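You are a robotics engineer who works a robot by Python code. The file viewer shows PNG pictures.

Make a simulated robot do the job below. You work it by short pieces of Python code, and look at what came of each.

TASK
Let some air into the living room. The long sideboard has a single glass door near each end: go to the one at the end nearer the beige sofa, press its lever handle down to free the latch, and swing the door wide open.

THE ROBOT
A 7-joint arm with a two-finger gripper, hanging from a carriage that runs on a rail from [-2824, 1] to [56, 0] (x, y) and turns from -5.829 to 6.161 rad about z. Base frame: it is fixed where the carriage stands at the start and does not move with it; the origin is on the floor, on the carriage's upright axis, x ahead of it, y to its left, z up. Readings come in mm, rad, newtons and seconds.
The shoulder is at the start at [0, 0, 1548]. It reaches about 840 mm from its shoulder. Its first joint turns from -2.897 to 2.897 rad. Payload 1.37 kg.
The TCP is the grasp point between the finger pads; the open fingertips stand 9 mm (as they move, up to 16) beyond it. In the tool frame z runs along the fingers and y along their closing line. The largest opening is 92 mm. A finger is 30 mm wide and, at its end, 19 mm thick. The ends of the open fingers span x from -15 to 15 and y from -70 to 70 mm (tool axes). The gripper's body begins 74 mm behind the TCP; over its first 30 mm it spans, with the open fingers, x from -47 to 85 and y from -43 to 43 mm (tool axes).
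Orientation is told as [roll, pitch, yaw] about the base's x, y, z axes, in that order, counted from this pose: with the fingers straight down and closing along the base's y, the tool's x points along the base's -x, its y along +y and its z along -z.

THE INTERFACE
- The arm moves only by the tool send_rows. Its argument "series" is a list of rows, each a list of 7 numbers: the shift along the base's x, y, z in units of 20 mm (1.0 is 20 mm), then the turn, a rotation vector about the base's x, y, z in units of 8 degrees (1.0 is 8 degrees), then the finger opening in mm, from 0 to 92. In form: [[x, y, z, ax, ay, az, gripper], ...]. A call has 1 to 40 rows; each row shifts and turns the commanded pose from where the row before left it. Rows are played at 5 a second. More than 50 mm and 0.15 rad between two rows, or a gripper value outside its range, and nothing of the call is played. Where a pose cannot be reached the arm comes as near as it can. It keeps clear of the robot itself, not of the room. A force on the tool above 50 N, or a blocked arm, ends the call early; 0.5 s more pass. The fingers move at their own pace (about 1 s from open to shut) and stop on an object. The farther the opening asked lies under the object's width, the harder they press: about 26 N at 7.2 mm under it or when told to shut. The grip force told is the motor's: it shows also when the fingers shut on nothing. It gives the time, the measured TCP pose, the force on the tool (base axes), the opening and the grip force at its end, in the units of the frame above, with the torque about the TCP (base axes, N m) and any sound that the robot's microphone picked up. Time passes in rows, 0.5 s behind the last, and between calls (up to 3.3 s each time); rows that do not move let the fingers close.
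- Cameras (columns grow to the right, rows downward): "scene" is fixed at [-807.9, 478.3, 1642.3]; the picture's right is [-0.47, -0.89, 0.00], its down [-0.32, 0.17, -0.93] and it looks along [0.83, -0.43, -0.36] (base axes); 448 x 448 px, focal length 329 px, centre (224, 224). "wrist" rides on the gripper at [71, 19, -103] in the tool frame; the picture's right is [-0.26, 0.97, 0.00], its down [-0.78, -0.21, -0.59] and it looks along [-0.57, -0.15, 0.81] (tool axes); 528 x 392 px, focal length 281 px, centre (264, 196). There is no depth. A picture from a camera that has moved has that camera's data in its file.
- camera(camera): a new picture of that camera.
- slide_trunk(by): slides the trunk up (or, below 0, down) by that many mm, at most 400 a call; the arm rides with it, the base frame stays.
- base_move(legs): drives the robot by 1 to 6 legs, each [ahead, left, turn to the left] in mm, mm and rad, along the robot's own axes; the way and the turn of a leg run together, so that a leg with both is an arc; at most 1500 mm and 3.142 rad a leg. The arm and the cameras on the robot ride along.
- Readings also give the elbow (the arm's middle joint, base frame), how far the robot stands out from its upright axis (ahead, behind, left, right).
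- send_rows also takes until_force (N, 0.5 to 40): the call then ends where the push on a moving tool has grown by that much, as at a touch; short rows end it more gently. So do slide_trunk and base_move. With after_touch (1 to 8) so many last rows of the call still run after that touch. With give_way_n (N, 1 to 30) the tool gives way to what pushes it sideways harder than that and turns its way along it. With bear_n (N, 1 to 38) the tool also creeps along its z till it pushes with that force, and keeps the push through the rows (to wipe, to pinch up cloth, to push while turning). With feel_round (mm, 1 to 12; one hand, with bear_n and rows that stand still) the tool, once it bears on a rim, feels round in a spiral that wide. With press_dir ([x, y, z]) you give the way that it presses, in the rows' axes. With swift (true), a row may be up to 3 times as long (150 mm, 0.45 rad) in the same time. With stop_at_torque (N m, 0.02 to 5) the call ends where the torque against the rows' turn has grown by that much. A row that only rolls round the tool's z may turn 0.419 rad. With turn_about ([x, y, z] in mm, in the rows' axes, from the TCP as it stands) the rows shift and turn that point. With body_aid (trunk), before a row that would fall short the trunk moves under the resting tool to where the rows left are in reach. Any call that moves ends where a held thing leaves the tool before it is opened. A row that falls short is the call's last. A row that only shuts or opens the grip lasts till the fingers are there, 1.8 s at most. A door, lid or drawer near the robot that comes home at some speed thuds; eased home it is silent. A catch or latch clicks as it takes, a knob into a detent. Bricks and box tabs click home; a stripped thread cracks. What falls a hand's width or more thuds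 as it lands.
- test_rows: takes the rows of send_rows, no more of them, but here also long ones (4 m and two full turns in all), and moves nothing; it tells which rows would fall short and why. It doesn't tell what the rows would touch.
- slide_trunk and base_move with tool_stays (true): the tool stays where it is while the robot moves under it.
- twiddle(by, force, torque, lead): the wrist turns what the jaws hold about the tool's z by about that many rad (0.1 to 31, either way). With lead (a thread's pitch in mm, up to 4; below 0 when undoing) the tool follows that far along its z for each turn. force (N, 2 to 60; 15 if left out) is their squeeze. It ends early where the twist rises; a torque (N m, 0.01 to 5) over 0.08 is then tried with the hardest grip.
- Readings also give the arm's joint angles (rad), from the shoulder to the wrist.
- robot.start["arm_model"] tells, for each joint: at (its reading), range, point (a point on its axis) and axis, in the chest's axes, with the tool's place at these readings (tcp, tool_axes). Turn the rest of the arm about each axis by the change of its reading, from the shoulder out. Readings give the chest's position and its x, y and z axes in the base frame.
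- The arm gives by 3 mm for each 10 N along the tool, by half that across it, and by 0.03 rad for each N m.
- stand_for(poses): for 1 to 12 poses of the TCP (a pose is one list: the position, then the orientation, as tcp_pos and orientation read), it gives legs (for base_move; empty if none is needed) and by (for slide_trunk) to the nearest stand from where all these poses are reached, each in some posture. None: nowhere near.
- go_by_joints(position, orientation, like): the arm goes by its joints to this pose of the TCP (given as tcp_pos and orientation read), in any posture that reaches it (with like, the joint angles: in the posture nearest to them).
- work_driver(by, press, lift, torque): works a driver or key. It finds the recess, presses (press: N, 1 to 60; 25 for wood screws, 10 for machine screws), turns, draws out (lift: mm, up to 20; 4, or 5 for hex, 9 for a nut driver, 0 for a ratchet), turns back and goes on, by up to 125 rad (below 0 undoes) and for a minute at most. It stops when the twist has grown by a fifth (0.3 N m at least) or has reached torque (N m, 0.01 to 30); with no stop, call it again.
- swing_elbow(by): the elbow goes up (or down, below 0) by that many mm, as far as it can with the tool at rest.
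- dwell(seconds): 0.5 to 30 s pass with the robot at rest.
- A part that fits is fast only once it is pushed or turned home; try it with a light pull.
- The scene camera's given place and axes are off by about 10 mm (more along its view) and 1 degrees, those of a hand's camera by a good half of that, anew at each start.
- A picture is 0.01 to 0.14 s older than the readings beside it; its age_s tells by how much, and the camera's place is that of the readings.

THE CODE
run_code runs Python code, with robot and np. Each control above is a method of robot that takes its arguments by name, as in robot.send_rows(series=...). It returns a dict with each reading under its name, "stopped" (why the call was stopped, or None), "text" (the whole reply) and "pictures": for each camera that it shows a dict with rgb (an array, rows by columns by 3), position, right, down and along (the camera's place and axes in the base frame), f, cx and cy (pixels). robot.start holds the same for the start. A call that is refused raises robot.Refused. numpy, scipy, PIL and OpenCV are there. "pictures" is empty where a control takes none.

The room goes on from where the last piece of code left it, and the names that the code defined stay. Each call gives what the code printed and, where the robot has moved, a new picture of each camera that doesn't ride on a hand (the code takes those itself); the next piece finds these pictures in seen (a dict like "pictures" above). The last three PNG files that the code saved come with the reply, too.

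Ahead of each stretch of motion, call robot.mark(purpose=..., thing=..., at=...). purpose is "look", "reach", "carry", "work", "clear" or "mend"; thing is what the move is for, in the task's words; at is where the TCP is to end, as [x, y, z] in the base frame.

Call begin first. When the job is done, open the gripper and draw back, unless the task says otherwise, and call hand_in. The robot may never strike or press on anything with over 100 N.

Request:
begin()

```text
The code runs in /workdir/runs/start0.
t: 0.0
tcp_pos: [185.6, 314.9, 1000.3]
orientation: [0.0, 0.0, 0.0]
force: [-0.5, -0.4, 0.4]
moment: [-0.02, 0.01, 0.02]
width: 91.8
gripper_force: 0.1
joint angles: [-1.204, 0.026, 0.162, 1.424, 0.0, -1.613, 1.204]
elbow: [24.8, 64.7, 1245.6]
trunk travel left (down, up): [-587.0, 73.0]
robot x, y, heading: [-0.0, 0.9, -0.005]
stands out: [311.0, 94.0, 386.0, 130.0]
chest position: [0.3, 0.2, 1546.5]
chest axes: [[1.0, 0.0, 0.0], [0.0, 1.0, 0.0], [0.0, 0.0, 1.0]]
at 0 s; pictures: scene
```

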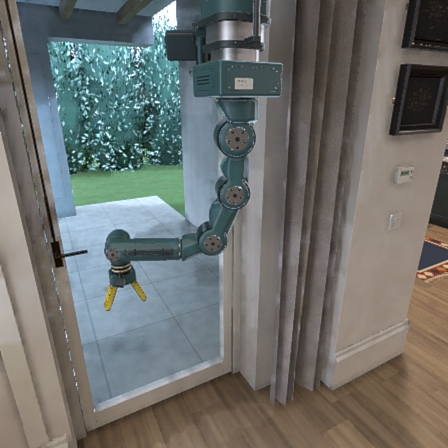

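```python
import numpy as np, json
from PIL import Image
s=robot.start
for k,v in s.items():
    if k not in ('pictures','text'): print(k,v)
print(s['text'])
p=s['pictures']['scene']
print({k:v for k,v in p.items() if k!='rgb'})
Image.fromarray(p['rgb']).resize((1344,1344),Image.LANCZOS).save('s0.png')
w=robot.camera(camera='wrist')
print(w['text'])
pw=w['pictures']['wrist']
print({k:v for k,v in pw.items() if k!='rgb'})
Image.fromarray(pw['rgb']).resize((1056,784),Image.LANCZOS).save('w0.png')
```

```text
stopped None
t 0.0
tcp_pos [185.6, 314.9, 1000.3]
orientation [0.0, 0.0, 0.0]
force [-0.5, -0.4, 0.4]
moment [-0.02, 0.01, 0.02]
width 91.8
gripper_force 0.1
joint angles [-1.204, 0.026, 0.162, 1.424, 0.0, -1.613, 1.204]
elbow [24.8, 64.7, 1245.6]
trunk travel left (down, up) [-587.0, 73.0]
robot x, y, heading [-0.0, 0.9, -0.005]
stands out [311.0, 94.0, 386.0, 130.0]
chest position [0.3, 0.2, 1546.5]
chest axes [[1.0, 0.0, 0.0], [0.0, 1.0, 0.0], [0.0, 0.0, 1.0]]
arm_model {'at': [-1.20463, 0.02601, 0.16301, 1.42419, 0.0, -1.61303, 1.20463], 'range': [[-2.86234, 2.86234], [-1.15192, 2.16421], [-0.45379, 1.65806], [0.03491, 2.56563], [-2.86234, 2.86234], [-2.00713, 2.00713], [-3.00197, 3.00197]], 'point': [[0.0, 0.0, 98.3], [0.0, 0.0, 0.0], [1.4, 3.8, -155.8], [24.3, 63.3, -302.3], [58.1, 151.6, -333.4], [185.3, 314.7, -325.1], [185.3, 314.7, -395.1]], 'axis': [[0.0, 0.0, -1.0], [0.9337, -0.358, 0.0], [0.9337, -0.358, 0.0], [0.9337, -0.358, 0.0], [0.3577, 0.9329, 0.0422], [0.9337, -0.358, 0.0], [0.0, 0.0, -1.0]], 'slides': [False, False, False, False, False, False, False], 'tcp': [185.3, 314.7, -548.0], 'tool_axes': [[-1.0, 0.0, 0.0], [0.0, 1.0, 0.0], [0.0, 0.0, -1.0]]}
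t: 0.0
tcp_pos: [185.6, 314.9, 1000.3]
orientation: [0.0, 0.0, 0.0]
force: [-0.5, -0.4, 0.4]
moment: [-0.02, 0.01, 0.02]
width: 91.8
gripper_force: 0.1
joint angles: [-1.204, 0.026, 0.162, 1.424, 0.0, -1.613, 1.204]
elbow: [24.8, 64.7, 1245.6]
trunk travel left (down, up): [-587.0, 73.0]
robot x, y, heading: [-0.0, 0.9, -0.005]
stands out: [311.0, 94.0, 386.0, 130.0]
chest position: [0.3, 0.2, 1546.5]
chest axes: [[1.0, 0.0, 0.0], [0.0, 1.0, 0.0], [0.0, 0.0, 1.0]]
{'position': array([-807.9,  478.3, 1642.3]), 'right': array([-0.4653, -0.8851,  0.    ]), 'down': array([-0.3184,  0.1674, -0.9331]), 'along': array([ 0.8259, -0.4342, -0.3597]), 'f': 329.4, 'cx': 224.0, 'cy': 224.0, 'age_s': 0.131}
taken
{'position': array([ 114.1,  333.3, 1102.4]), 'right': array([ 2.630e-01,  9.648e-01, -6.000e-04]), 'down': array([ 0.7797, -0.2122,  0.5891]), 'along': array([ 0.5682, -0.1555, -0.8081]), 'f': 280.9, 'cx': 264.0, 'cy': 196.0, 'age_s': 0.122}
at 0 s; pictures: s0.png, w0.png
```

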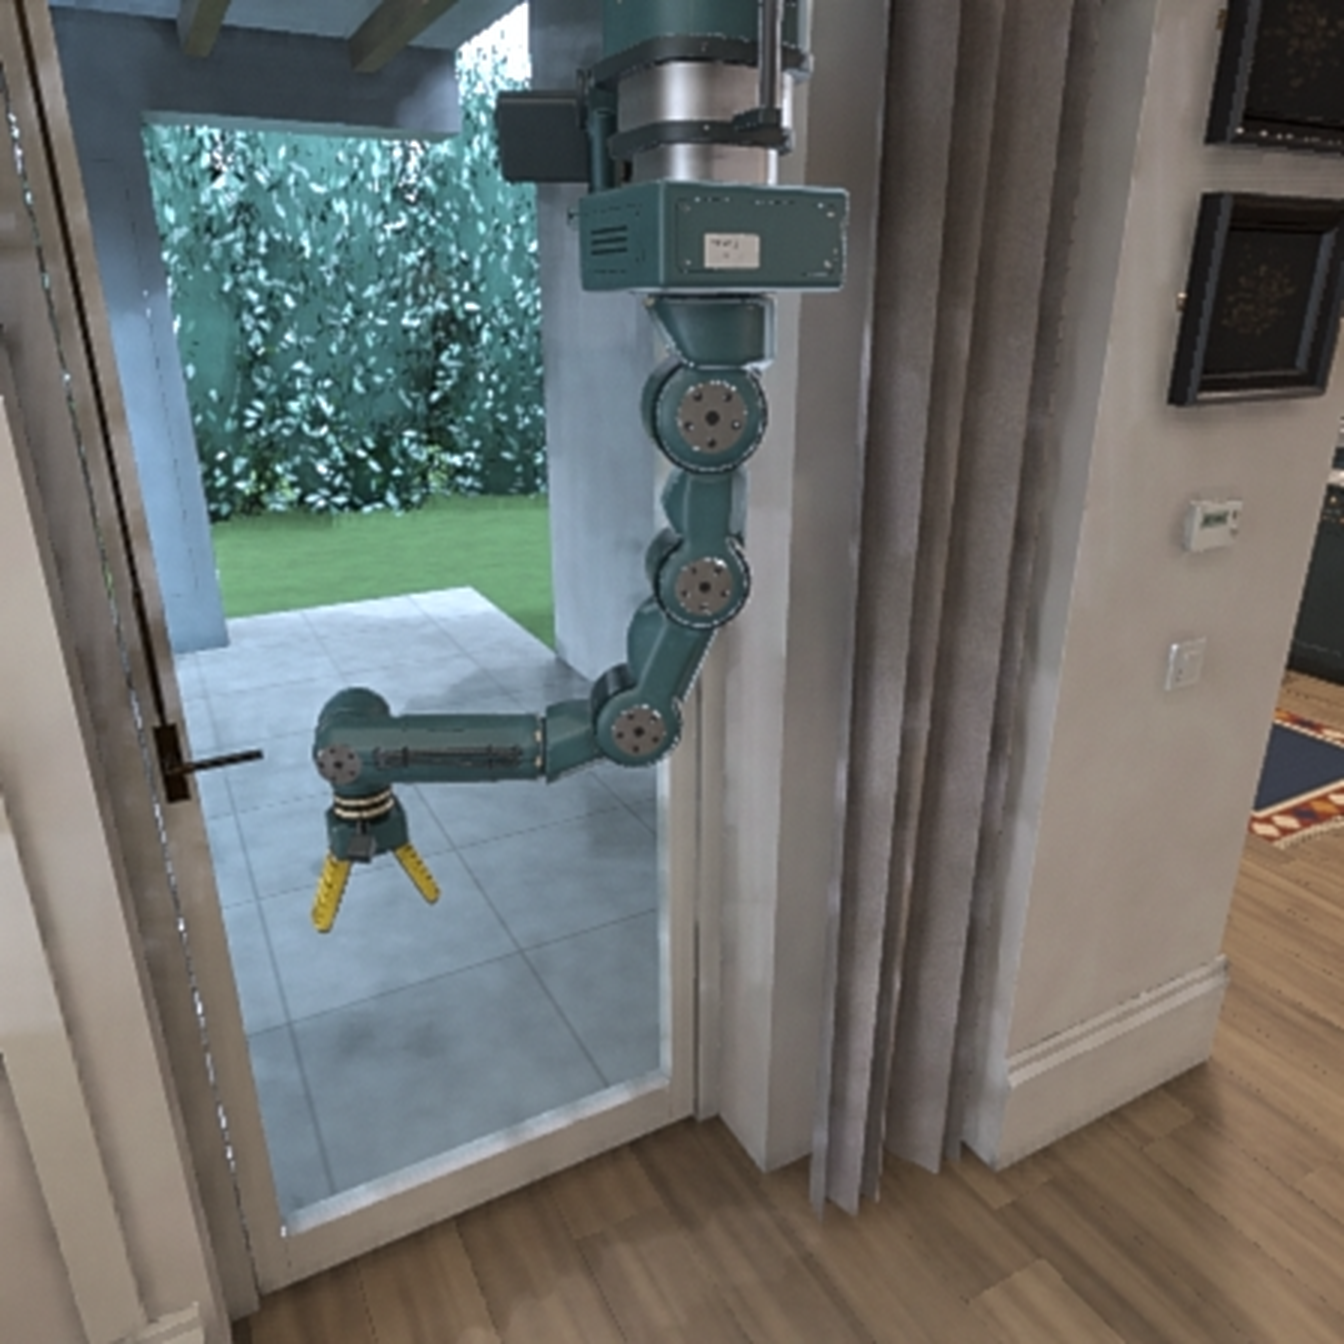

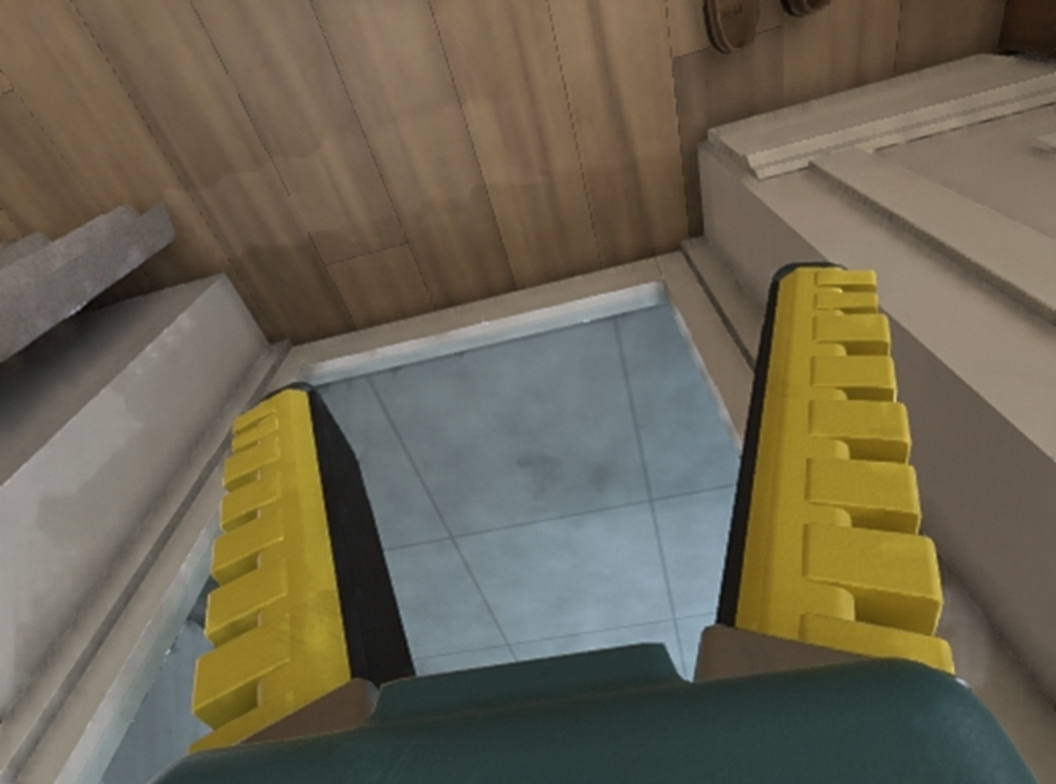

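```python
def ray(p,u,v):
    d=np.array(p['along'])+np.array(p['right'])*(u-p['cx'])/p['f']+np.array(p['down'])*(v-p['cy'])/p['f']
    return np.array(p['position'],float),d/np.linalg.norm(d)
def hit(p,u,v,ax,val):
    o,d=ray(p,u,v); return o+d*(val-o[ax])/d[ax]
def proj(p,X):
    d=np.array(X,float)-p['position']; z=d@p['along']
    return np.array([p['cx']+p['f']*(d@p['right'])/z,p['cy']+p['f']*(d@p['down'])/z])
def tri(obs):
    A=np.zeros((3,3));b=np.zeros(3)
    for (p,u,v) in obs:
        o,d=ray(p,u,v);M=np.eye(3)-np.outer(d,d);A+=M;b+=M@o
    X=np.linalg.solve(A,b)
    return X,[np.round(proj(p,X)-[u,v],1) for p,u,v in obs]
def crop(p,box,sc,name,gain=1.0):
    im=Image.fromarray(np.clip(p['rgb'].astype(float)*gain,0,255).astype(np.uint8)).crop(box)
    im.resize((im.width*sc,im.height*sc),Image.BICUBIC).save(name)
np.set_printoptions(precision=1,suppress=True)
S0=p;W0=pw
for n,(u,v) in dict(doorL=(258,1297),doorR=(695,1115),frameR=(718,1116),revealR=(767,1172),frameL=(232,1320),curt=(820,1215),curt2=(940,1175),wall=(1000,1168),wall2=(1210,1058)).items():
    print(n,hit(S0,u/3,v/3,2,0))
for n,(u,v) in dict(doorL=(684,250),doorR=(292,346),frameL=(704,236),revealR=(222,273),frameR=(272,342),revL=(700,145),curt=(165,205),shoe=(730,50),side=(1000,52)).items():
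    print('w',n,hit(W0,u/2,v/2,2,0))
print(tri([(S0,285/3,1232/3),(W0,663/2,283/2)]))
print(tri([(S0,767/3,1172/3),(W0,222/2,273/2)]))
crop(S0,(30,220,110,290),14,'c1.png',1.5)
crop(S0,(190,230,310,420),7,'c2.png',1.2)
```

```text
doorL [608.9 551.8   0. ]
doorR [ 611.4 -323.3    0. ]
frameR [ 586.1 -365.4    0. ]
revealR [ 416.3 -379.7    0. ]
frameL [585.4 596.1   0. ]
curt [ 286.3 -415.4   -0. ]
curt2 [ 250.  -680.7    0. ]
wall [ 206.9 -798.9    0. ]
wall2 [  208.6 -1450.9     0. ]
w doorL [625.6 524.5   0. ]
w doorR [ 621.3 -366.5    0. ]
w frameL [606.5 566.6   0. ]
w revealR [ 421.2 -418.6    0. ]
w frameR [ 599.7 -405.2    0. ]
w revL [430.1 574.1   0. ]
w curt [ 266.5 -444.5    0. ]
w shoe [291.8 636.2   0. ]
w side [ 414.3 1074.6    0. ]
(array([664.7, 479.3,  54.4]), [array([2.5, 0. ]), array([3.2, 0.4])])
(array([ 407.1, -382.3,   26.9]), [array([ 1.4, -2.4]), array([ 3. , -2.5])])
at 0 s; pictures: c1.png, c2.png
```

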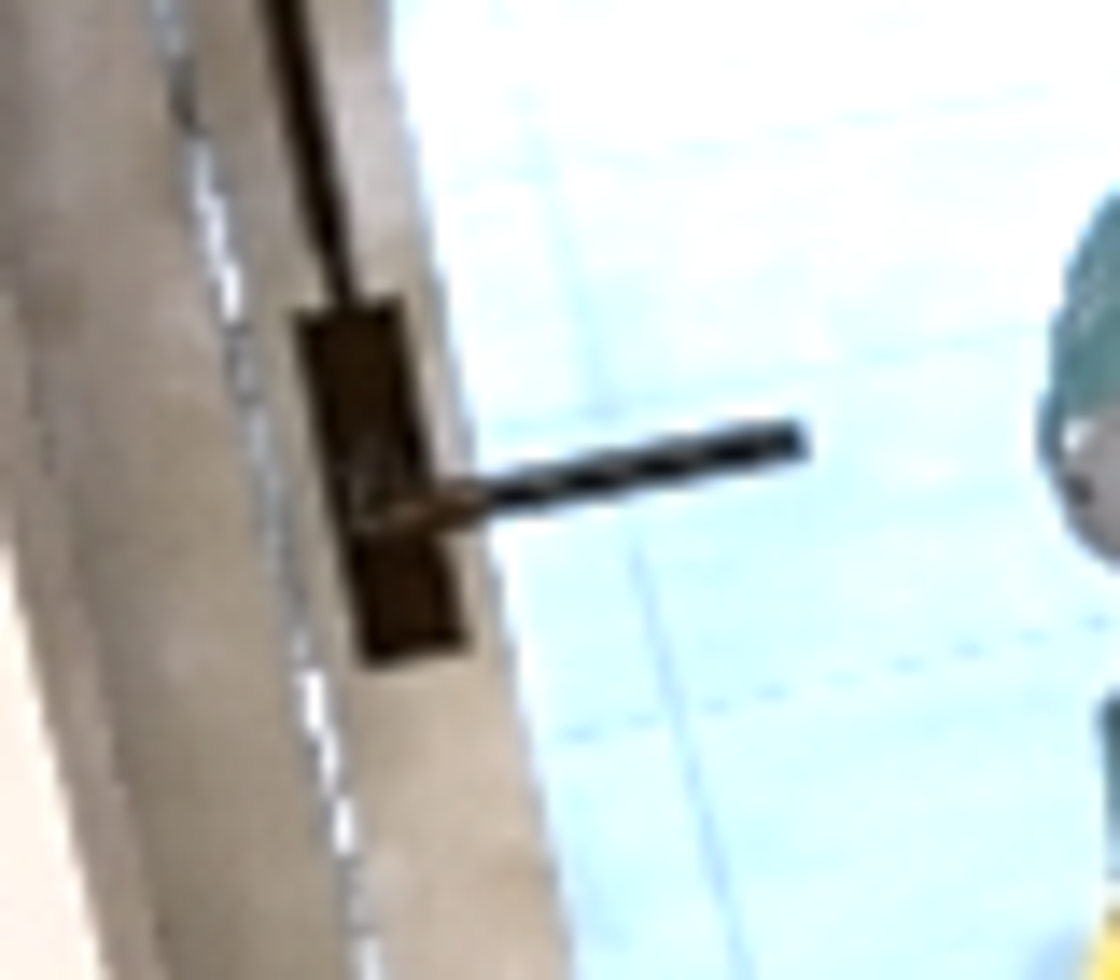

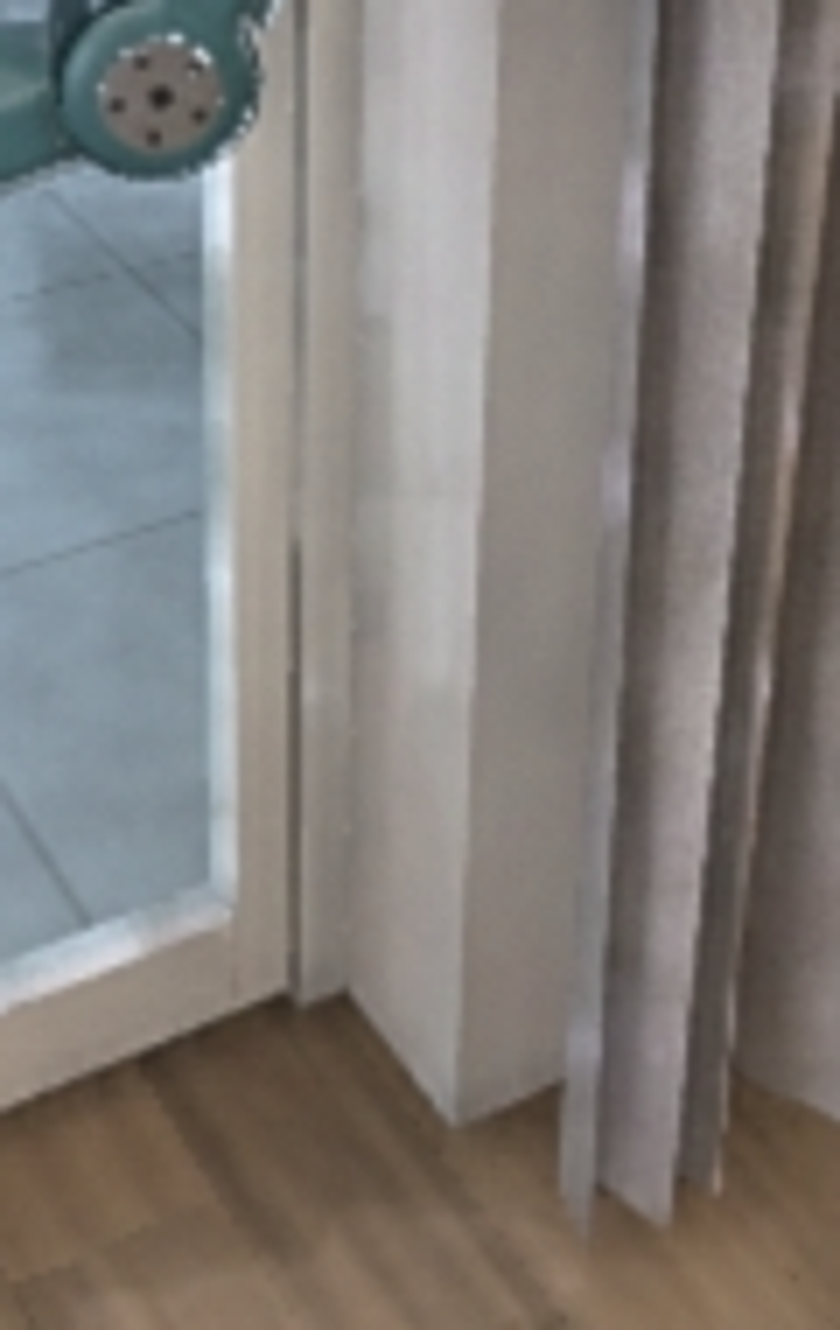

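```python
def c1(u,v): return 30+u/14,220+v/14
for x in (590,600,610):
  print(x,[hit(S0,*c1(u,v),0,x) for u,v in [(296,315),(402,298),(365,670),(470,650)]])
for x in (540,555,570):
  print(x,[hit(S0,*c1(u,v),0,x) for u,v in [(355,522),(805,440)]])
am=s['arm_model']; ch=np.array(s['chest position'])
from PIL import ImageDraw
im=Image.fromarray(S0['rgb']).resize((1344,1344),Image.LANCZOS);dr=ImageDraw.Draw(im)
pts=[np.array(q)+ch for q in am['point']]+[np.array(s['tcp_pos'])+[0,y,-9] for y in (-58,58)]
for q in pts:
    u,v=proj(S0,q)*3; dr.ellipse([u-4,v-4,u+4,v+4],outline='red',width=2); print(q,u,v)
im.save('s0.png')
```

```text
590 [array([ 590. ,  531. , 1094.8]), array([ 590. ,  503.4, 1094.4]), array([590. , 532.1, 979.5]), array([590. , 503.8, 979.1])]
600 [array([ 600. ,  531.4, 1090.9]), array([ 600. ,  503.6, 1090.5]), array([600. , 532.5, 974.8]), array([600. , 504. , 974.3])]
610 [array([ 610. ,  531.8, 1087. ]), array([ 610. ,  503.7, 1086.6]), array([610. , 532.9, 970.1]), array([610. , 504.1, 969.6])]
540 [array([ 540. ,  525.1, 1049.3]), array([ 540. ,  405.6, 1048.1])]
555 [array([ 555. ,  525.7, 1042.7]), array([ 555. ,  404.8, 1041.5])]
570 [array([ 570. ,  526.2, 1036.1]), array([ 570. ,  404. , 1034.9])]
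[   0.3    0.2 1644.8] 725.2553032104278 287.9972259002866
[   0.3    0.2 1546.5] 723.1850010091885 402.5813575715074
[   1.7    4.  1390.7] 716.1280159382404 567.1413026442232
[  24.6   63.5 1244.2] 652.2306424754385 708.1328783043201
[  58.4  151.8 1213.1] 560.538124929501 740.3794658802553
[ 185.6  314.9 1221.4] 371.0040638879924 718.4861265567813
[ 185.6  314.9 1151.4] 378.09992027763775 777.8236014239168
[185.6 256.9 991.3] 443.31956524736984 890.1537439240607
[185.6 372.9 991.3] 340.65525889453806 917.5759381756571
at 0 s; pictures: s0.png
```

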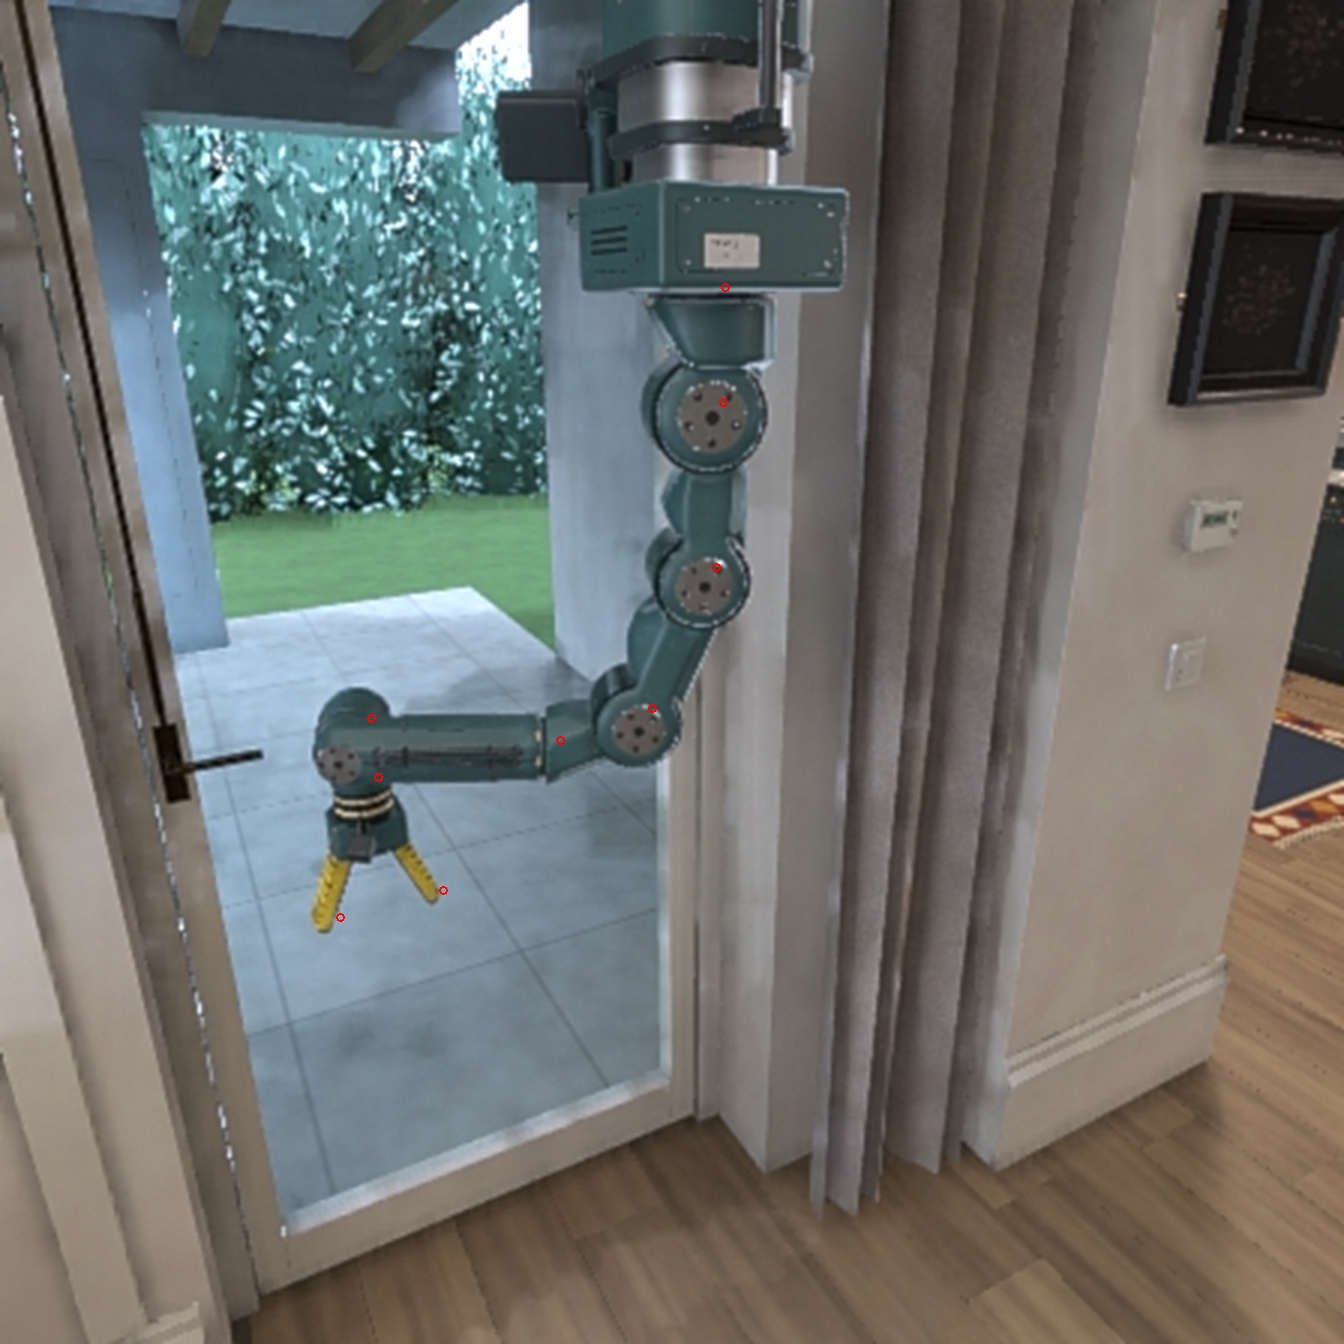

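```python
from scipy.spatial.transform import Rotation as Rot
q0=np.array(am['at']);rng=np.array(am['range']);P=np.array(am['point']);AX=np.array(am['axis']);AX/=np.linalg.norm(AX,axis=1)[:,None]
R0=np.array(am['tool_axes']).T
def fk(q):
    R=np.eye(3);t=np.zeros(3);pts=[];axs=[]
    for i in range(7):
        pts.append(R@P[i]+t);axs.append(R@AX[i])
        Ri=Rot.from_rotvec(AX[i]*(q[i]-q0[i])).as_matrix()
        t=R@(P[i]-Ri@P[i])+t;R=R@Ri
    return R@np.array(am['tcp'])+t,R@R0,np.array(pts),np.array(axs)
np.set_printoptions(precision=2,suppress=True)
print(fk(np.zeros(7)))
def Rz(a): return Rot.from_rotvec([0,0,a]).as_matrix()
def Ry(a): return Rot.from_rotvec([0,a,0]).as_matrix()
def Rx(a): return Rot.from_rotvec([a,0,0]).as_matrix()
def Rtool(o): return Rot.from_euler('xyz',o).as_matrix()@R0
def ori(R): return Rot.from_matrix(R@R0.T).as_euler('xyz')
```

```text
(array([  -0.13,  -60.35, -825.77]), array([[-1., -0., -0.],
       [ 0.,  1., -0.],
       [ 0., -0., -1.]]), array([[   0.  ,    0.  ,   98.3 ],
       [   0.  ,    0.  ,    0.  ],
       [  -0.  ,    0.05, -155.85],
       [  35.09,   -0.03, -311.72],
       [   0.01,    0.02, -404.87],
       [  -0.09,  -60.35, -602.87],
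       [  -0.1 ,  -60.35, -672.87]]), array([[ 0.,  0., -1.],
       [ 0., -1.,  0.],
       [ 0., -1., -0.],
       [ 0., -1., -0.],
       [-0., -0., -1.],
       [ 0., -1., -0.],
       [-0., -0., -1.]]))
at 0 s; pictures: none, as the robot has not moved
```

```python
import time
def ik_all(T,R,psis=np.radians(np.arange(0,181,5))):
    # T in chest frame. returns array of joint solutions. psi = forearm angle from straight down
    z=R[:,2];W=T-222.9*z;sols=[]
    for sg in (1,-1):
        az=np.full(len(psis),np.arctan2(W[1],W[0]))
        for it in range(25):
            f=np.stack([np.sin(psis)*np.cos(az),np.sin(psis)*np.sin(az),-np.cos(psis)],1)
            a=np.cross(f,z);a/=np.linalg.norm(a,axis=1)[:,None]+1e-9;a*=sg
            C=W-60.35*a
            azn=np.arctan2(C[:,1],C[:,0]);err=np.abs(azn-az);az=az+0.7*(azn-az)
        q6=sg*np.arccos(np.clip(f@z,-1,1))
        er=np.stack([np.cos(az),np.sin(az),0*az],1);a0=np.stack([np.sin(az),-np.cos(az),0*az],1)
        q5=np.arctan2((np.cross(a0,a)*f).sum(1),(a0*a).sum(1))
        q7=np.arctan2(np.cross(-a,R[:,1])@z,-a@R[:,1])
        r=np.hypot(C[:,0],C[:,1]);h=-C[:,2]
        r4=r-(291.15*np.sin(psis)-35.1*np.cos(psis));h4=h-(291.15*np.cos(psis)+35.1*np.sin(psis))
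        L1,L2=155.85,159.77;c=(r4**2+h4**2-L1**2-L2**2)/(2*L1*L2)
        for se in (1,-1):
            e=se*np.arccos(np.clip(c,-1,1))
            q2=np.arctan2(r4,h4)-np.arctan2(L2*np.sin(e),L1+L2*np.cos(e));q3=e-0.2215;q4=psis-q2-q3
            Q=np.stack([-az,q2,q3,q4,q5,q6,q7],1)
            sols.append(Q[(np.abs(c)<=1)&(err<1e-3)])
    return np.concatenate(sols)
def marg(Q): return np.minimum(Q-rng[:,0],rng[:,1]-Q).min(-1)
Q=ik_all(np.array(am['tcp']),R0);Q=Q[marg(Q)>0];print(Q[:4],fk(Q[0])[0])
H=np.array([600,-355,0.])
def grasp(al,be,side):
    # side +1: camera to +y ; -1: camera to -y
    Rb=np.array([[0,side,0],[0,0,side],[1,0,0.]]).T
    return Ry(al)@Rz(-be)@Rb
G=np.array([555,420,1055.])
def doorpose(th,Rg): return H+Rz(th)@(G-H),Rz(th)@Rg
def doorclear(q,B,th):
    T,R,pts,axs=fk(q);C=pts[5]-60.35*axs[5]
    L=[pts[1],pts[2],pts[3],pts[4]]+[pts[4]+(C-pts[4])*k/5 for k in range(1,6)]+[pts[5]]
    L=(np.array(L)+B-H)@Rz(th)
    dx=np.maximum(np.maximum(-L[:,0],L[:,0]-50),0);dy=np.maximum(L[:,1]-890,0)
    return np.hypot(dx,dy).min()
t=time.time()
for al in (0,30,45,60,70):
  for be in (0,15):
    for side in (1,-1):
      out=[]
      for thd in (75,80,85,90):
        th=np.radians(thd);T,R=doorpose(th,grasp(np.radians(al),np.radians(be),side));best=(-1,)
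        for bx in range(-800,-400,40):
          for bz in range(1100,1620,100):
            B=np.array([bx,0,bz]);Q=ik_all(T-B,R)
            if not len(Q):continue
            m=marg(Q);Q=Q[m>0.05]
            for sg in (1,-1):
              QQ=Q[Q[:,5]*sg>0]
              if len(QQ):
                q=QQ[np.argmax(marg(QQ))];c=doorclear(q,B,th)
                if c>best[0]:best=(int(c),bx,bz,sg)
        out.append(best)
      print(al,be,side,out)
print(time.time()-t)
```

```text
[[-1.2  -0.36  1.41  0.17  0.   -1.22  1.2 ]
 [-1.2  -0.36  1.26  0.41  0.   -1.31  1.2 ]
 [-1.2  -0.33  1.06  0.67  0.   -1.4   1.2 ]
 [-1.2  -0.25  0.81  0.93  0.   -1.48  1.2 ]] [ 185.27  314.63 -548.08]
0 0 1 [(-1,), (-1,), (-1,), (-1,)]
0 0 -1 [(-1,), (-1,), (-1,), (-1,)]
0 15 1 [(212, -720, 1100, -1), (-1,), (-1,), (-1,)]
0 15 -1 [(212, -720, 1100, -1), (-1,), (-1,), (-1,)]
30 0 1 [(192, -680, 1200, 1), (35, -440, 1500, -1), (-1,), (-1,)]
30 0 -1 [(192, -680, 1200, 1), (35, -440, 1500, -1), (-1,), (-1,)]
30 15 1 [(211, -720, 1300, 1), (166, -640, 1300, 1), (-1,), (-1,)]
30 15 -1 [(211, -720, 1300, 1), (166, -640, 1300, 1), (-1,), (-1,)]
45 0 1 [(178, -680, 1300, 1), (116, -560, 1400, 1), (-1,), (-1,)]
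45 0 -1 [(178, -680, 1300, 1), (116, -560, 1400, 1), (-1,), (-1,)]
45 15 1 [(197, -720, 1300, 1), (163, -680, 1300, 1), (118, -600, 1300, 1), (-1,)]
45 15 -1 [(197, -720, 1300, 1), (163, -680, 1300, 1), (118, -600, 1300, 1), (-1,)]
60 0 1 [(154, -680, 1400, 1), (117, -640, 1400, 1), (78, -600, 1300, 1), (-1,)]
60 0 -1 [(154, -680, 1400, 1), (117, -640, 1400, 1), (78, -600, 1300, 1), (-1,)]
60 15 1 [(152, -600, 1600, 1), (149, -720, 1300, 1), (111, -640, 1300, 1), (73, -560, 1300, 1)]
60 15 -1 [(152, -600, 1600, 1), (149, -720, 1300, 1), (111, -640, 1300, 1), (73, -560, 1300, 1)]
70 0 1 [(121, -640, 1400, 1), (23, -680, 1300, -1), (0, -600, 1300, -1), (0, -560, 1300, -1)]
70 0 -1 [(121, -640, 1400, 1), (23, -680, 1300, -1), (0, -600, 1300, -1), (0, -560, 1300, -1)]
70 15 1 [(118, -520, 1600, 1), (118, -640, 1500, 1), (103, -680, 1300, 1), (72, -600, 1300, 1)]
70 15 -1 [(118, -520, 1600, 1), (118, -640, 1500, 1), (103, -680, 1300, 1), (72, -600, 1300, 1)]
9.260924577713013
at 0 s; pictures: none, as the robot has not moved
```

```python
def bestq(T,R,B,sg):
    Q=ik_all(T-B,R);Q=Q[Q[:,5]*sg>0] if sg else Q
    if not len(Q): return None
    q=Q[np.argmax(marg(Q))]
    return q if marg(q)>0.03 else None
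for al in (35,45,55):
  for be in (10,20,30):
    for sg in (1,-1):
      out=[]
      for thd in (80,85,90):
        th=np.radians(thd);T,R=doorpose(th,grasp(np.radians(al),np.radians(be),-1));best=(-1,);n=0
        for bx in range(-800,-440,30):
          for bz in range(1100,1620,70):
            B=np.array([bx,0,bz]);q=bestq(T,R,B,sg)
            if q is None: continue
            c=doorclear(q,B,th);n+=c>85
            if c>best[0]:best=(int(c),bx,bz)
        out.append(best+(int(n),))
      print(al,be,sg,out)
```

```text
35 10 1 [(160, -650, 1240, 8), (-1, 0), (-1, 0)]
35 10 -1 [(113, -650, 1240, 7), (-1, 0), (-1, 0)]
35 20 1 [(182, -710, 1240, 30), (129, -590, 1310, 5), (-1, 0)]
35 20 -1 [(134, -710, 1310, 20), (89, -620, 1240, 1), (-1, 0)]
35 30 1 [(192, -740, 1310, 52), (153, -650, 1240, 17), (88, -470, 1310, 1)]
35 30 -1 [(147, -740, 1100, 48), (116, -680, 1170, 13), (35, -470, 1310, 0)]
45 10 1 [(158, -680, 1240, 22), (91, -530, 1380, 1), (-1, 0)]
45 10 -1 [(97, -680, 1240, 8), (46, -590, 1310, 0), (-1, 0)]
45 20 1 [(174, -710, 1310, 42), (131, -620, 1310, 12), (-1, 0)]
45 20 -1 [(115, -740, 1240, 18), (77, -650, 1240, 0), (5, -470, 1380, 0)]
45 30 1 [(181, -740, 1380, 63), (155, -680, 1240, 33), (108, -560, 1240, 5)]
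45 30 -1 [(124, -770, 1310, 42), (101, -710, 1170, 13), (61, -590, 1170, 0)]
55 10 1 [(145, -680, 1380, 31), (107, -620, 1310, 6), (53, -500, 1310, 0)]
55 10 -1 [(78, -710, 1240, 0), (35, -620, 1240, 0), (0, -470, 1380, 0)]
55 20 1 [(165, -740, 1240, 53), (127, -650, 1310, 23), (87, -560, 1240, 1)]
55 20 -1 [(91, -740, 1310, 3), (62, -680, 1240, 0), (17, -560, 1240, 0)]
55 30 1 [(155, -650, 1520, 69), (149, -710, 1310, 46), (112, -590, 1310, 13)]
55 30 -1 [(99, -770, 1380, 23), (79, -710, 1310, 0), (49, -620, 1240, 0)]
at 0 s; pictures: none, as the robot has not moved
```

```python
def span(Rg,bx,bz,sg):
    B=np.array([bx,0,bz]);o=''
    for thd in range(0,91,5):
        th=np.radians(thd);T,R=doorpose(th,Rg);q=bestq(T,R,B,sg)
        L=(B-H)@Rz(th);cb=np.hypot(max(-L[0],L[0]-50,0),max(L[1]-890,0))
        o+='.' if q is None else ('B' if cb<250 else ('c' if doorclear(q,B,th)<85 else str(min(9,int(marg(q)*10)))))
    return o
for al,be,side,sg in [(35,10,-1,-1),(35,10,1,-1),(35,10,-1,1)]:
    print(al,be,side,sg);Rg=grasp(np.radians(al),np.radians(be),side)
    for bx in (50,0,-200,-300,-400,-450,-500,-550,-600,-650,-700):
        print('%5d'%bx,'  '.join(span(Rg,bx,bz,sg) for bz in (1200,1270,1340,1410,1480)))
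```

```text
35 10 -1 -1
   50 5443210............  4554321............  3655432B...........  0666543B...........  .467754BB..........
    0 25443210...........  16544321...........  .5665532...........  .4776543B..........  ..577754B..........
 -200 ..2765443..........  ..2776652..........  ...6887520.........  ...4787530.........  ...1697552.B.......
 -300 ...37654431........  ....6876520........  ....6987521.B......  ....4898530BB......  ....1798541B.B.....
 -400 .....7765432B......  .....6877643B......  .....6898543BB.....  .....4897643BB.....  ......689653BBBB.c.
 -450 .....48654321......  .....37876542B.....  .....36987653B.....  ......7998653B.B...  ......3788641BBBB..
 -500 ......7765321......  ......68765421.....  ......68987531.....  ......48997531.1...  .......589641.11c..
 -550 ......38754321.....  ......278664310....  .......69875420....  .......699754201c..  .......2686420122..
 -600 .......57653210....  .......48765321....  .......48976421.0..  ........787532.11..  ........57532.02...
 -650 ........6764321....  ........5775431.0..  ........4776431.1..  ........366531.1...  .........5431.1....
 -700 .........6654310...  .........7764310...  .........6754210...  .........45421.....  ..........22001....
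35 10 1 -1
   50 3443210............  2444321............  1334332B...........  .122211............  ...0000BB..........
    0 25443210...........  14444321...........  .2444432...........  .0223220...........  ...111..B..........
 -200 ..2765443..........  ..2676652..........  ...5777520.........  ...3566530.........  ....345552.B.......
 -300 ...37654431........  ....6876520........  ....6887521.B......  ....4798530BB......  .....578541BBB.....
 -400 .....7765432B......  .....6877643B......  .....6898543BB.....  .....4897643BB.....  ......689654BBBB.c.
 -450 .....48654321......  .....37876542B.....  .....36987653B.....  ......7998654BBB...  ......3788665BBBB..
 -500 ......7765321......  ......68765421.....  ......689875410....  ......4899775311...  .......589886421c..
 -550 ......38754321.....  ......278664310....  .......698754210...  .......699975421c..  .......2699865322..
 -600 .......57653210....  .......487653210...  .......4897643210..  ........788764311..  ........57997542...
 -650 ........67643210...  ........577543210..  ........478754311..  ........36886532...  .........579754....
 -700 .........6654321...  .........7765421...  .........6776432...  .........467654....  ..........36663....
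35 10 -1 1
   50 4432110............  5543321B...........  4554432B...........  3455543BB..........  .244443BB..........
    0 54432210...........  55443331...........  35544432B..........  .4555542B..........  .2445543B..........
 -200 ..32110............  ..32210............  ...3210............  ...3321..1.........  ...53320.1.........
 -300 ...21....12B.......  ...210...12B.......  ....10...21B.......  ....21...23B.......  ....321.133BB......
 -400 ....1....132B......  .........143B......  ........0244BB.....  .....0..0345BBB....  .....2..2455BBBB...
 -450 .........1321......  .........2342B.....  .....0..02453B.....  ........13564BB....  ........34565BBBB..
 -500 .........13320.....  ........023431.....  ........1245420....  ........13465320...  .......1346664211..
 -550 ........0133210....  ........0235321....  ........13454320...  ........245554210..  ........34667532...
 -600 ........0234321....  ........12354310...  .......0134554210..  ........24566532...  ........24667543...
 -650 ........123543100..  ........124553210..  ........23456432...  .........4566532...  .........255553....
 -700 .........2344321...  .........3455422...  .........3456530...  ..........46652....  ...........342.....
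at 0 s; pictures: none, as the robot has not moved
```

```python
def span2(al,be,side,bx,bz,sg,t0=55,k=1.0):
    B=np.array([bx,0,bz]);o=''
    for thd in list(range(0,86,5))+[88,90]:
        Rg=grasp(np.radians(al),np.radians(be+k*max(0,thd-t0)),side)
        th=np.radians(thd);T,R=doorpose(th,Rg);q=bestq(T,R,B,sg)
        L=(B-H)@Rz(th);cb=np.hypot(max(-L[0],L[0]-50,0),max(L[1]-890,0))
        o+='.' if q is None else ('B' if cb<250 else ('c' if doorclear(q,B,th)<80 else str(min(9,int(marg(q)*10)))))
    return o
for al,be,side,sg in [(35,10,-1,-1),(35,10,1,-1),(20,10,-1,-1),(20,10,1,-1)]:
    print(al,be,side,sg)
    for bx in (50,0,-500,-550,-600,-650,-700):
        print('%5d'%bx,'  '.join(span2(al,be,side,bx,bz,sg) for bz in (1200,1250,1300,1350,1400)))
```

```text
35 10 -1 -1
   50 5443210.............  5543321.............  4654432B............  4665442B............  1566543B............
    0 25443210............  26543321............  16654431............  .5665532............  .3776542B...........
 -500 ......776532210.....  ......7876533210.00.  ......5987654210.00c  ......5898754210011c  ......379985420021cc
 -550 ......38754322100.00  ......38765432210011  ......16876543210111  .......7987643201112  .......589764211222.
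 -600 .......5765332211001  .......5876533211012  .......4786553210122  .......389765321122.  ........6975320113..
 -650 ........676433321.02  ........68654332101.  ........58765331012.  ........5776431012..  ........4765421123..
 -700 .........665443210..  .........576543201..  .........6765420.1..  .........465431.1...  .........35432001...
35 10 1 -1
   50 3443210.............  3443321.............  2344332B............  1234332B............  .122321.............
    0 25443210............  24443321............  03444431............  .2344432............  .0233320............
 -500 ......776532210.....  ......7876533210.00.  ......5987654311000c  ......5898754321111c  ......379986543221cc
 -550 ......38754322100000  ......38765432211111  ......16876543211111  .......7987654322112  .......589876543322.
 -600 .......5765332211111  .......5876533222112  .......4786554322222  .......389865443322.  ........6997654433..
 -650 ........676433322222  ........68654333222.  ........58765543323.  ........5787654433..  ........4798765544..
 -700 .........665444333..  .........576544433..  .........687655443..  .........47776554...  .........36777655...
20 10 -1 -1
   50 5655432B............  6665442B............  4766542B............  2576643B............  .477653B............
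    0 46655432............  27765542............  15776542............  .5777653............  .3687653B...........
 -500 .....27987653210....  ......7998654310....  ......6988754310.0.0  ......5988653210000.  ......3898632101101.
 -550 ......689865432100..  ......489876532100.0  ......48998653210010  .......798654220011.  .......68853210111..
 -600 .......68976543211.0  .......7998654321.0.  .......589765432101.  .......48865432011..  ........6653210112..
 -650 .......379865432210.  ........8876543210..  ........5875543101..  ........6754321.0...  ........554321011...
 -700 ........5676654320..  ........377654320...  .........75443210...  .........554321.1...  .........23221.0....
20 10 1 -1
   50 2454432B............  1234432B............  .123332B............  0011110.............  .000000B............
    0 14555432............  .2445432............  .1233432............  ..122210............  ...000..B...........
 -500 .....27987653210....  ......79986543100...  ......698876532100.0  ......5988765421100.  .......898876432101.
 -550 ......68986543211000  ......48987653211000  ......48998754321110  .......798976432111.  .......68988654321..
 -600 .......6897654321111  .......799865432211.  .......589976543221.  .......48888654322..  ........6999764332..
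 -650 .......379865433222.  ........8887654322..  ........5997654432..  ........689876543...  ........579886543...
 -700 ........5687654432..  ........3787655433..  .........78876543...  .........57887544...  .........4778765....
at 0 s; pictures: none, as the robot has not moved
```

```python
res=[]
for al in (30,35,40,45,50):
  for lag in (0,10,20,30):
    best=[]
    for bx in (-520,-560,-600,-640):
      for bz in (1150,1200,1250,1300,1350,1400):
        B=np.array([bx,0,bz]);last=0;mm=9;cc=999
        q=bestq(*doorpose(np.radians(33),grasp(np.radians(al),np.radians(10),-1)),B,-1)
        for thd in (60,70,75,78,80,82,84,86,88):
            Rg=grasp(np.radians(al),np.radians(10+lag*min(1,max(0,thd-50)/30)),-1)
            th=np.radians(thd);T,R=doorpose(th,Rg);q2=bestq(T,R,B,-1)
            if q2 is None or marg(q2)<0.07 or doorclear(q2,B,th)<85:break
            last=thd;mm=min(mm,marg(q2));cc=min(cc,doorclear(q2,B,th))
        best.append((last,round(float(mm),2),int(cc),bx,bz,q is not None))
    best.sort(reverse=True)
    print(al,lag,best[0],[b for b in best if b[-1]][:2])
```

```text
30 0 (75, 0.08, 130, -560, 1400, True) [(75, 0.08, 130, -560, 1400, True), (70, 0.11, 178, -600, 1300, True)]
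30 10 (82, 0.1, 105, -600, 1400, False) [(82, 0.08, 94, -560, 1400, True), (70, 0.18, 179, -600, 1300, True)]
30 20 (86, 0.08, 99, -600, 1350, False) [(84, 0.07, 99, -560, 1400, True), (78, 0.1, 144, -600, 1300, True)]
30 30 (88, 0.07, 105, -600, 1300, True) [(88, 0.07, 105, -600, 1300, True), (86, 0.08, 92, -520, 1350, True)]
35 0 (80, 0.08, 97, -600, 1400, False) [(70, 0.11, 167, -600, 1250, True), (60, 0.42, 190, -560, 1400, True)]
35 10 (82, 0.09, 90, -560, 1400, True) [(82, 0.09, 90, -560, 1400, True), (80, 0.09, 90, -520, 1400, True)]
35 20 (84, 0.1, 110, -640, 1400, False) [(84, 0.1, 92, -560, 1400, True), (84, 0.09, 92, -560, 1350, True)]
35 30 (88, 0.11, 88, -560, 1400, True) [(88, 0.11, 88, -560, 1400, True), (88, 0.08, 100, -600, 1250, True)]
40 0 (80, 0.09, 99, -640, 1400, False) [(70, 0.08, 149, -560, 1350, True), (70, 0.08, 149, -560, 1300, True)]
40 10 (82, 0.08, 91, -600, 1400, False) [(78, 0.08, 93, -520, 1400, True), (70, 0.13, 151, -560, 1350, True)]
40 20 (84, 0.09, 95, -600, 1400, False) [(75, 0.08, 131, -560, 1300, True), (75, 0.08, 131, -560, 1250, True)]
40 30 (88, 0.09, 92, -600, 1400, False) [(80, 0.09, 120, -560, 1250, True), (80, 0.09, 120, -560, 1200, True)]
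45 0 (78, 0.08, 93, -600, 1400, False) [(70, 0.08, 137, -560, 1350, True), (70, 0.08, 137, -560, 1300, True)]
45 10 (80, 0.09, 94, -600, 1400, False) [(78, 0.1, 86, -520, 1400, True), (70, 0.14, 138, -560, 1350, True)]
45 20 (84, 0.1, 87, -600, 1400, False) [(70, 0.19, 138, -560, 1350, True), (70, 0.19, 138, -560, 1300, True)]
45 30 (86, 0.08, 85, -560, 1400, False) [(78, 0.09, 116, -560, 1250, True), (78, 0.09, 116, -560, 1200, True)]
50 0 (75, 0.08, 101, -600, 1400, False) [(60, 0.39, 142, -520, 1400, True), (60, 0.31, 144, -520, 1350, True)]
50 10 (78, 0.09, 92, -600, 1400, False) [(70, 0.12, 124, -560, 1300, True), (70, 0.08, 125, -560, 1250, True)]
50 20 (78, 0.07, 88, -520, 1400, True) [(78, 0.07, 88, -520, 1400, True), (70, 0.18, 123, -560, 1300, True)]
50 30 (88, 0.08, 85, -640, 1400, False) [(82, 0.08, 85, -520, 1400, True), (78, 0.07, 106, -560, 1300, True)]
at 0 s; pictures: none, as the robot has not moved
```

```python
last=dict(s)
def pose(r=None):
    r=r or last; return np.array(r['tcp_pos'],float),Rtool(r['orientation'])
def rows_from(poses,grips,start):
    p,R=start;rows=[]
    if np.isscalar(grips):grips=[grips]*len(poses)
    for (p2,R2),g in zip(poses,grips):
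        rv=Rot.from_matrix(R2@R.T).as_rotvec()
        rows.append([float(x) for x in list((p2-p)/20)+list(np.degrees(rv)/8)+[g]]);p,R=p2,R2
    return rows
def ease(n,ramp=3):
    w=np.array([min(1,(i+1)/(ramp+1),(n-i)/(ramp+1)) for i in range(n)]);return np.cumsum(w)/w.sum()
def line(a,b,n,ramp=3):
    rv=Rot.from_matrix(b[1]@a[1].T).as_rotvec()
    return [(a[0]+(b[0]-a[0])*k,Rot.from_rotvec(rv*k).as_matrix()@a[1]) for k in ease(n,ramp)]
def do(r):
    global last
    last=r;print(r['text']);return r
def wpic(name,sc=2,gain=1.0):
    p=robot.camera(camera='wrist')['pictures']['wrist'];crop(p,(0,0,528,392),sc,name,gain);return p
RG=grasp(np.radians(22),0,-1)
for bz in (1280,1320,1360):
    print(bz,span(RG,0,bz,-1),span(RG,-500,bz,-1),span(RG,-540,bz,-1))
A1=(np.array([330,365,1105.]),RG)
rows=rows_from(line(pose(),A1,18),list(np.linspace(92,64,18)),pose())
print(np.abs(np.array(rows)).max(0))
print(robot.test_rows(series=rows)['text'])
print(bestq(*A1,np.array([0,0,1547]),-1),bestq(*A1,np.array([0,0,1320]),-1))
```

```text
1280 47887642B.......... ......79976420..... ......68986531.....
1320 47987642B.......... ......79886420..... ......38986531.....
1360 26987653B.......... ......58976420..... ......38875431.....
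[ 0.48  0.17  0.35  0.44  0.44  0.65 92.  ]
every row is in reach
[-1.29  0.02  0.43  0.77 -1.28 -1.19  0.24] [-1.31 -0.22  1.09  0.96 -1.13 -1.44 -0.34]
at 0 s; pictures: scene
```

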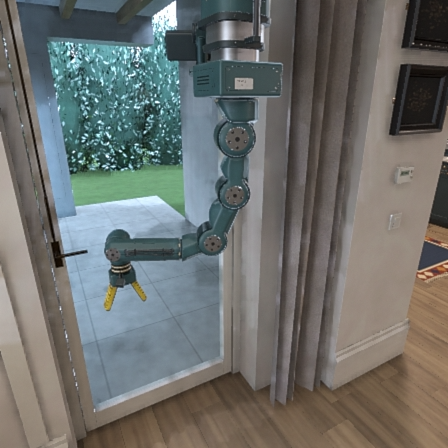

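```python
robot.mark(purpose='reach',thing='lever handle of the glass door',at=[555,420,1055])
do(robot.send_rows(series=rows))
W1=wpic('w1.png')
```

```text
t: 4.2
tcp_pos: [330.0, 363.6, 1105.2]
orientation: [-1.186, 0.003, 1.573]
force: [-0.6, 0.3, 0.2]
moment: [0.0, 0.02, -0.03]
width: 64.1
gripper_force: 1.7
joint angles: [-1.297, 0.182, 0.052, 1.044, -1.26, -1.213, 0.18]
elbow: [27.0, 95.6, 1249.7]
joints allow a turn about the tool's z of: [2.793, -3.142]
trunk travel left (down, up): [-587.0, 73.0]
robot x, y, heading: [-0.0, 0.9, -0.005]
stands out: [360.0, 94.0, 412.0, 130.0]
chest position: [0.3, 0.2, 1546.5]
chest axes: [[1.0, 0.0, 0.0], [0.0, 1.0, 0.0], [0.0, 0.0, 1.0]]
at 4 s; pictures: scene, w1.png
```

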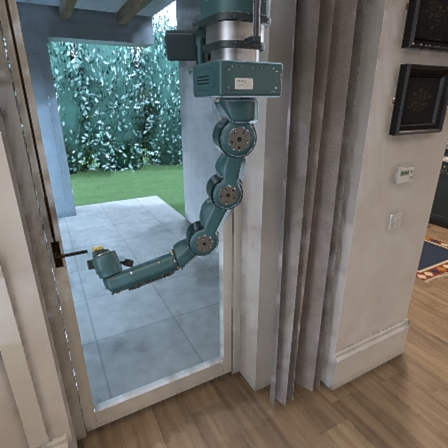

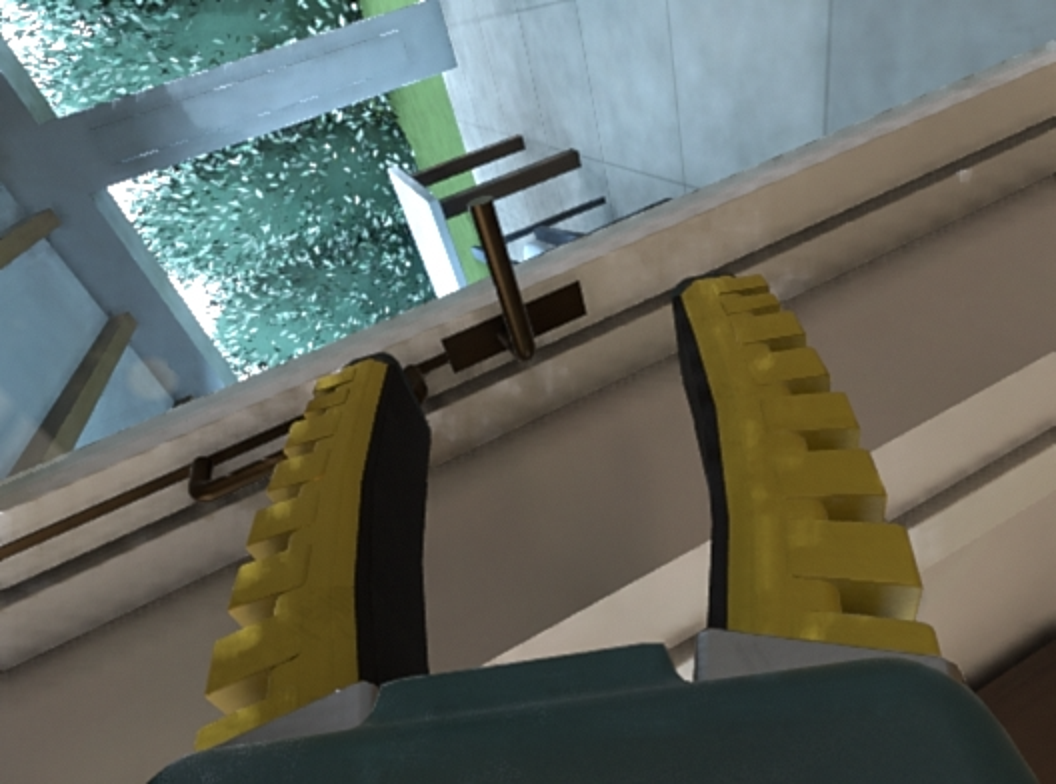

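```python
crop(W1,(190,85,310,205),9,'c1.png',2.0)
crop(W1,(60,160,230,290),6,'c2.png',1.8)
S1=seen['scene']
crop(S1,(0,0,110,280),5,'c3.png',1.4)
```

```text
at 4 s; pictures: c1.png, c2.png, c3.png
```

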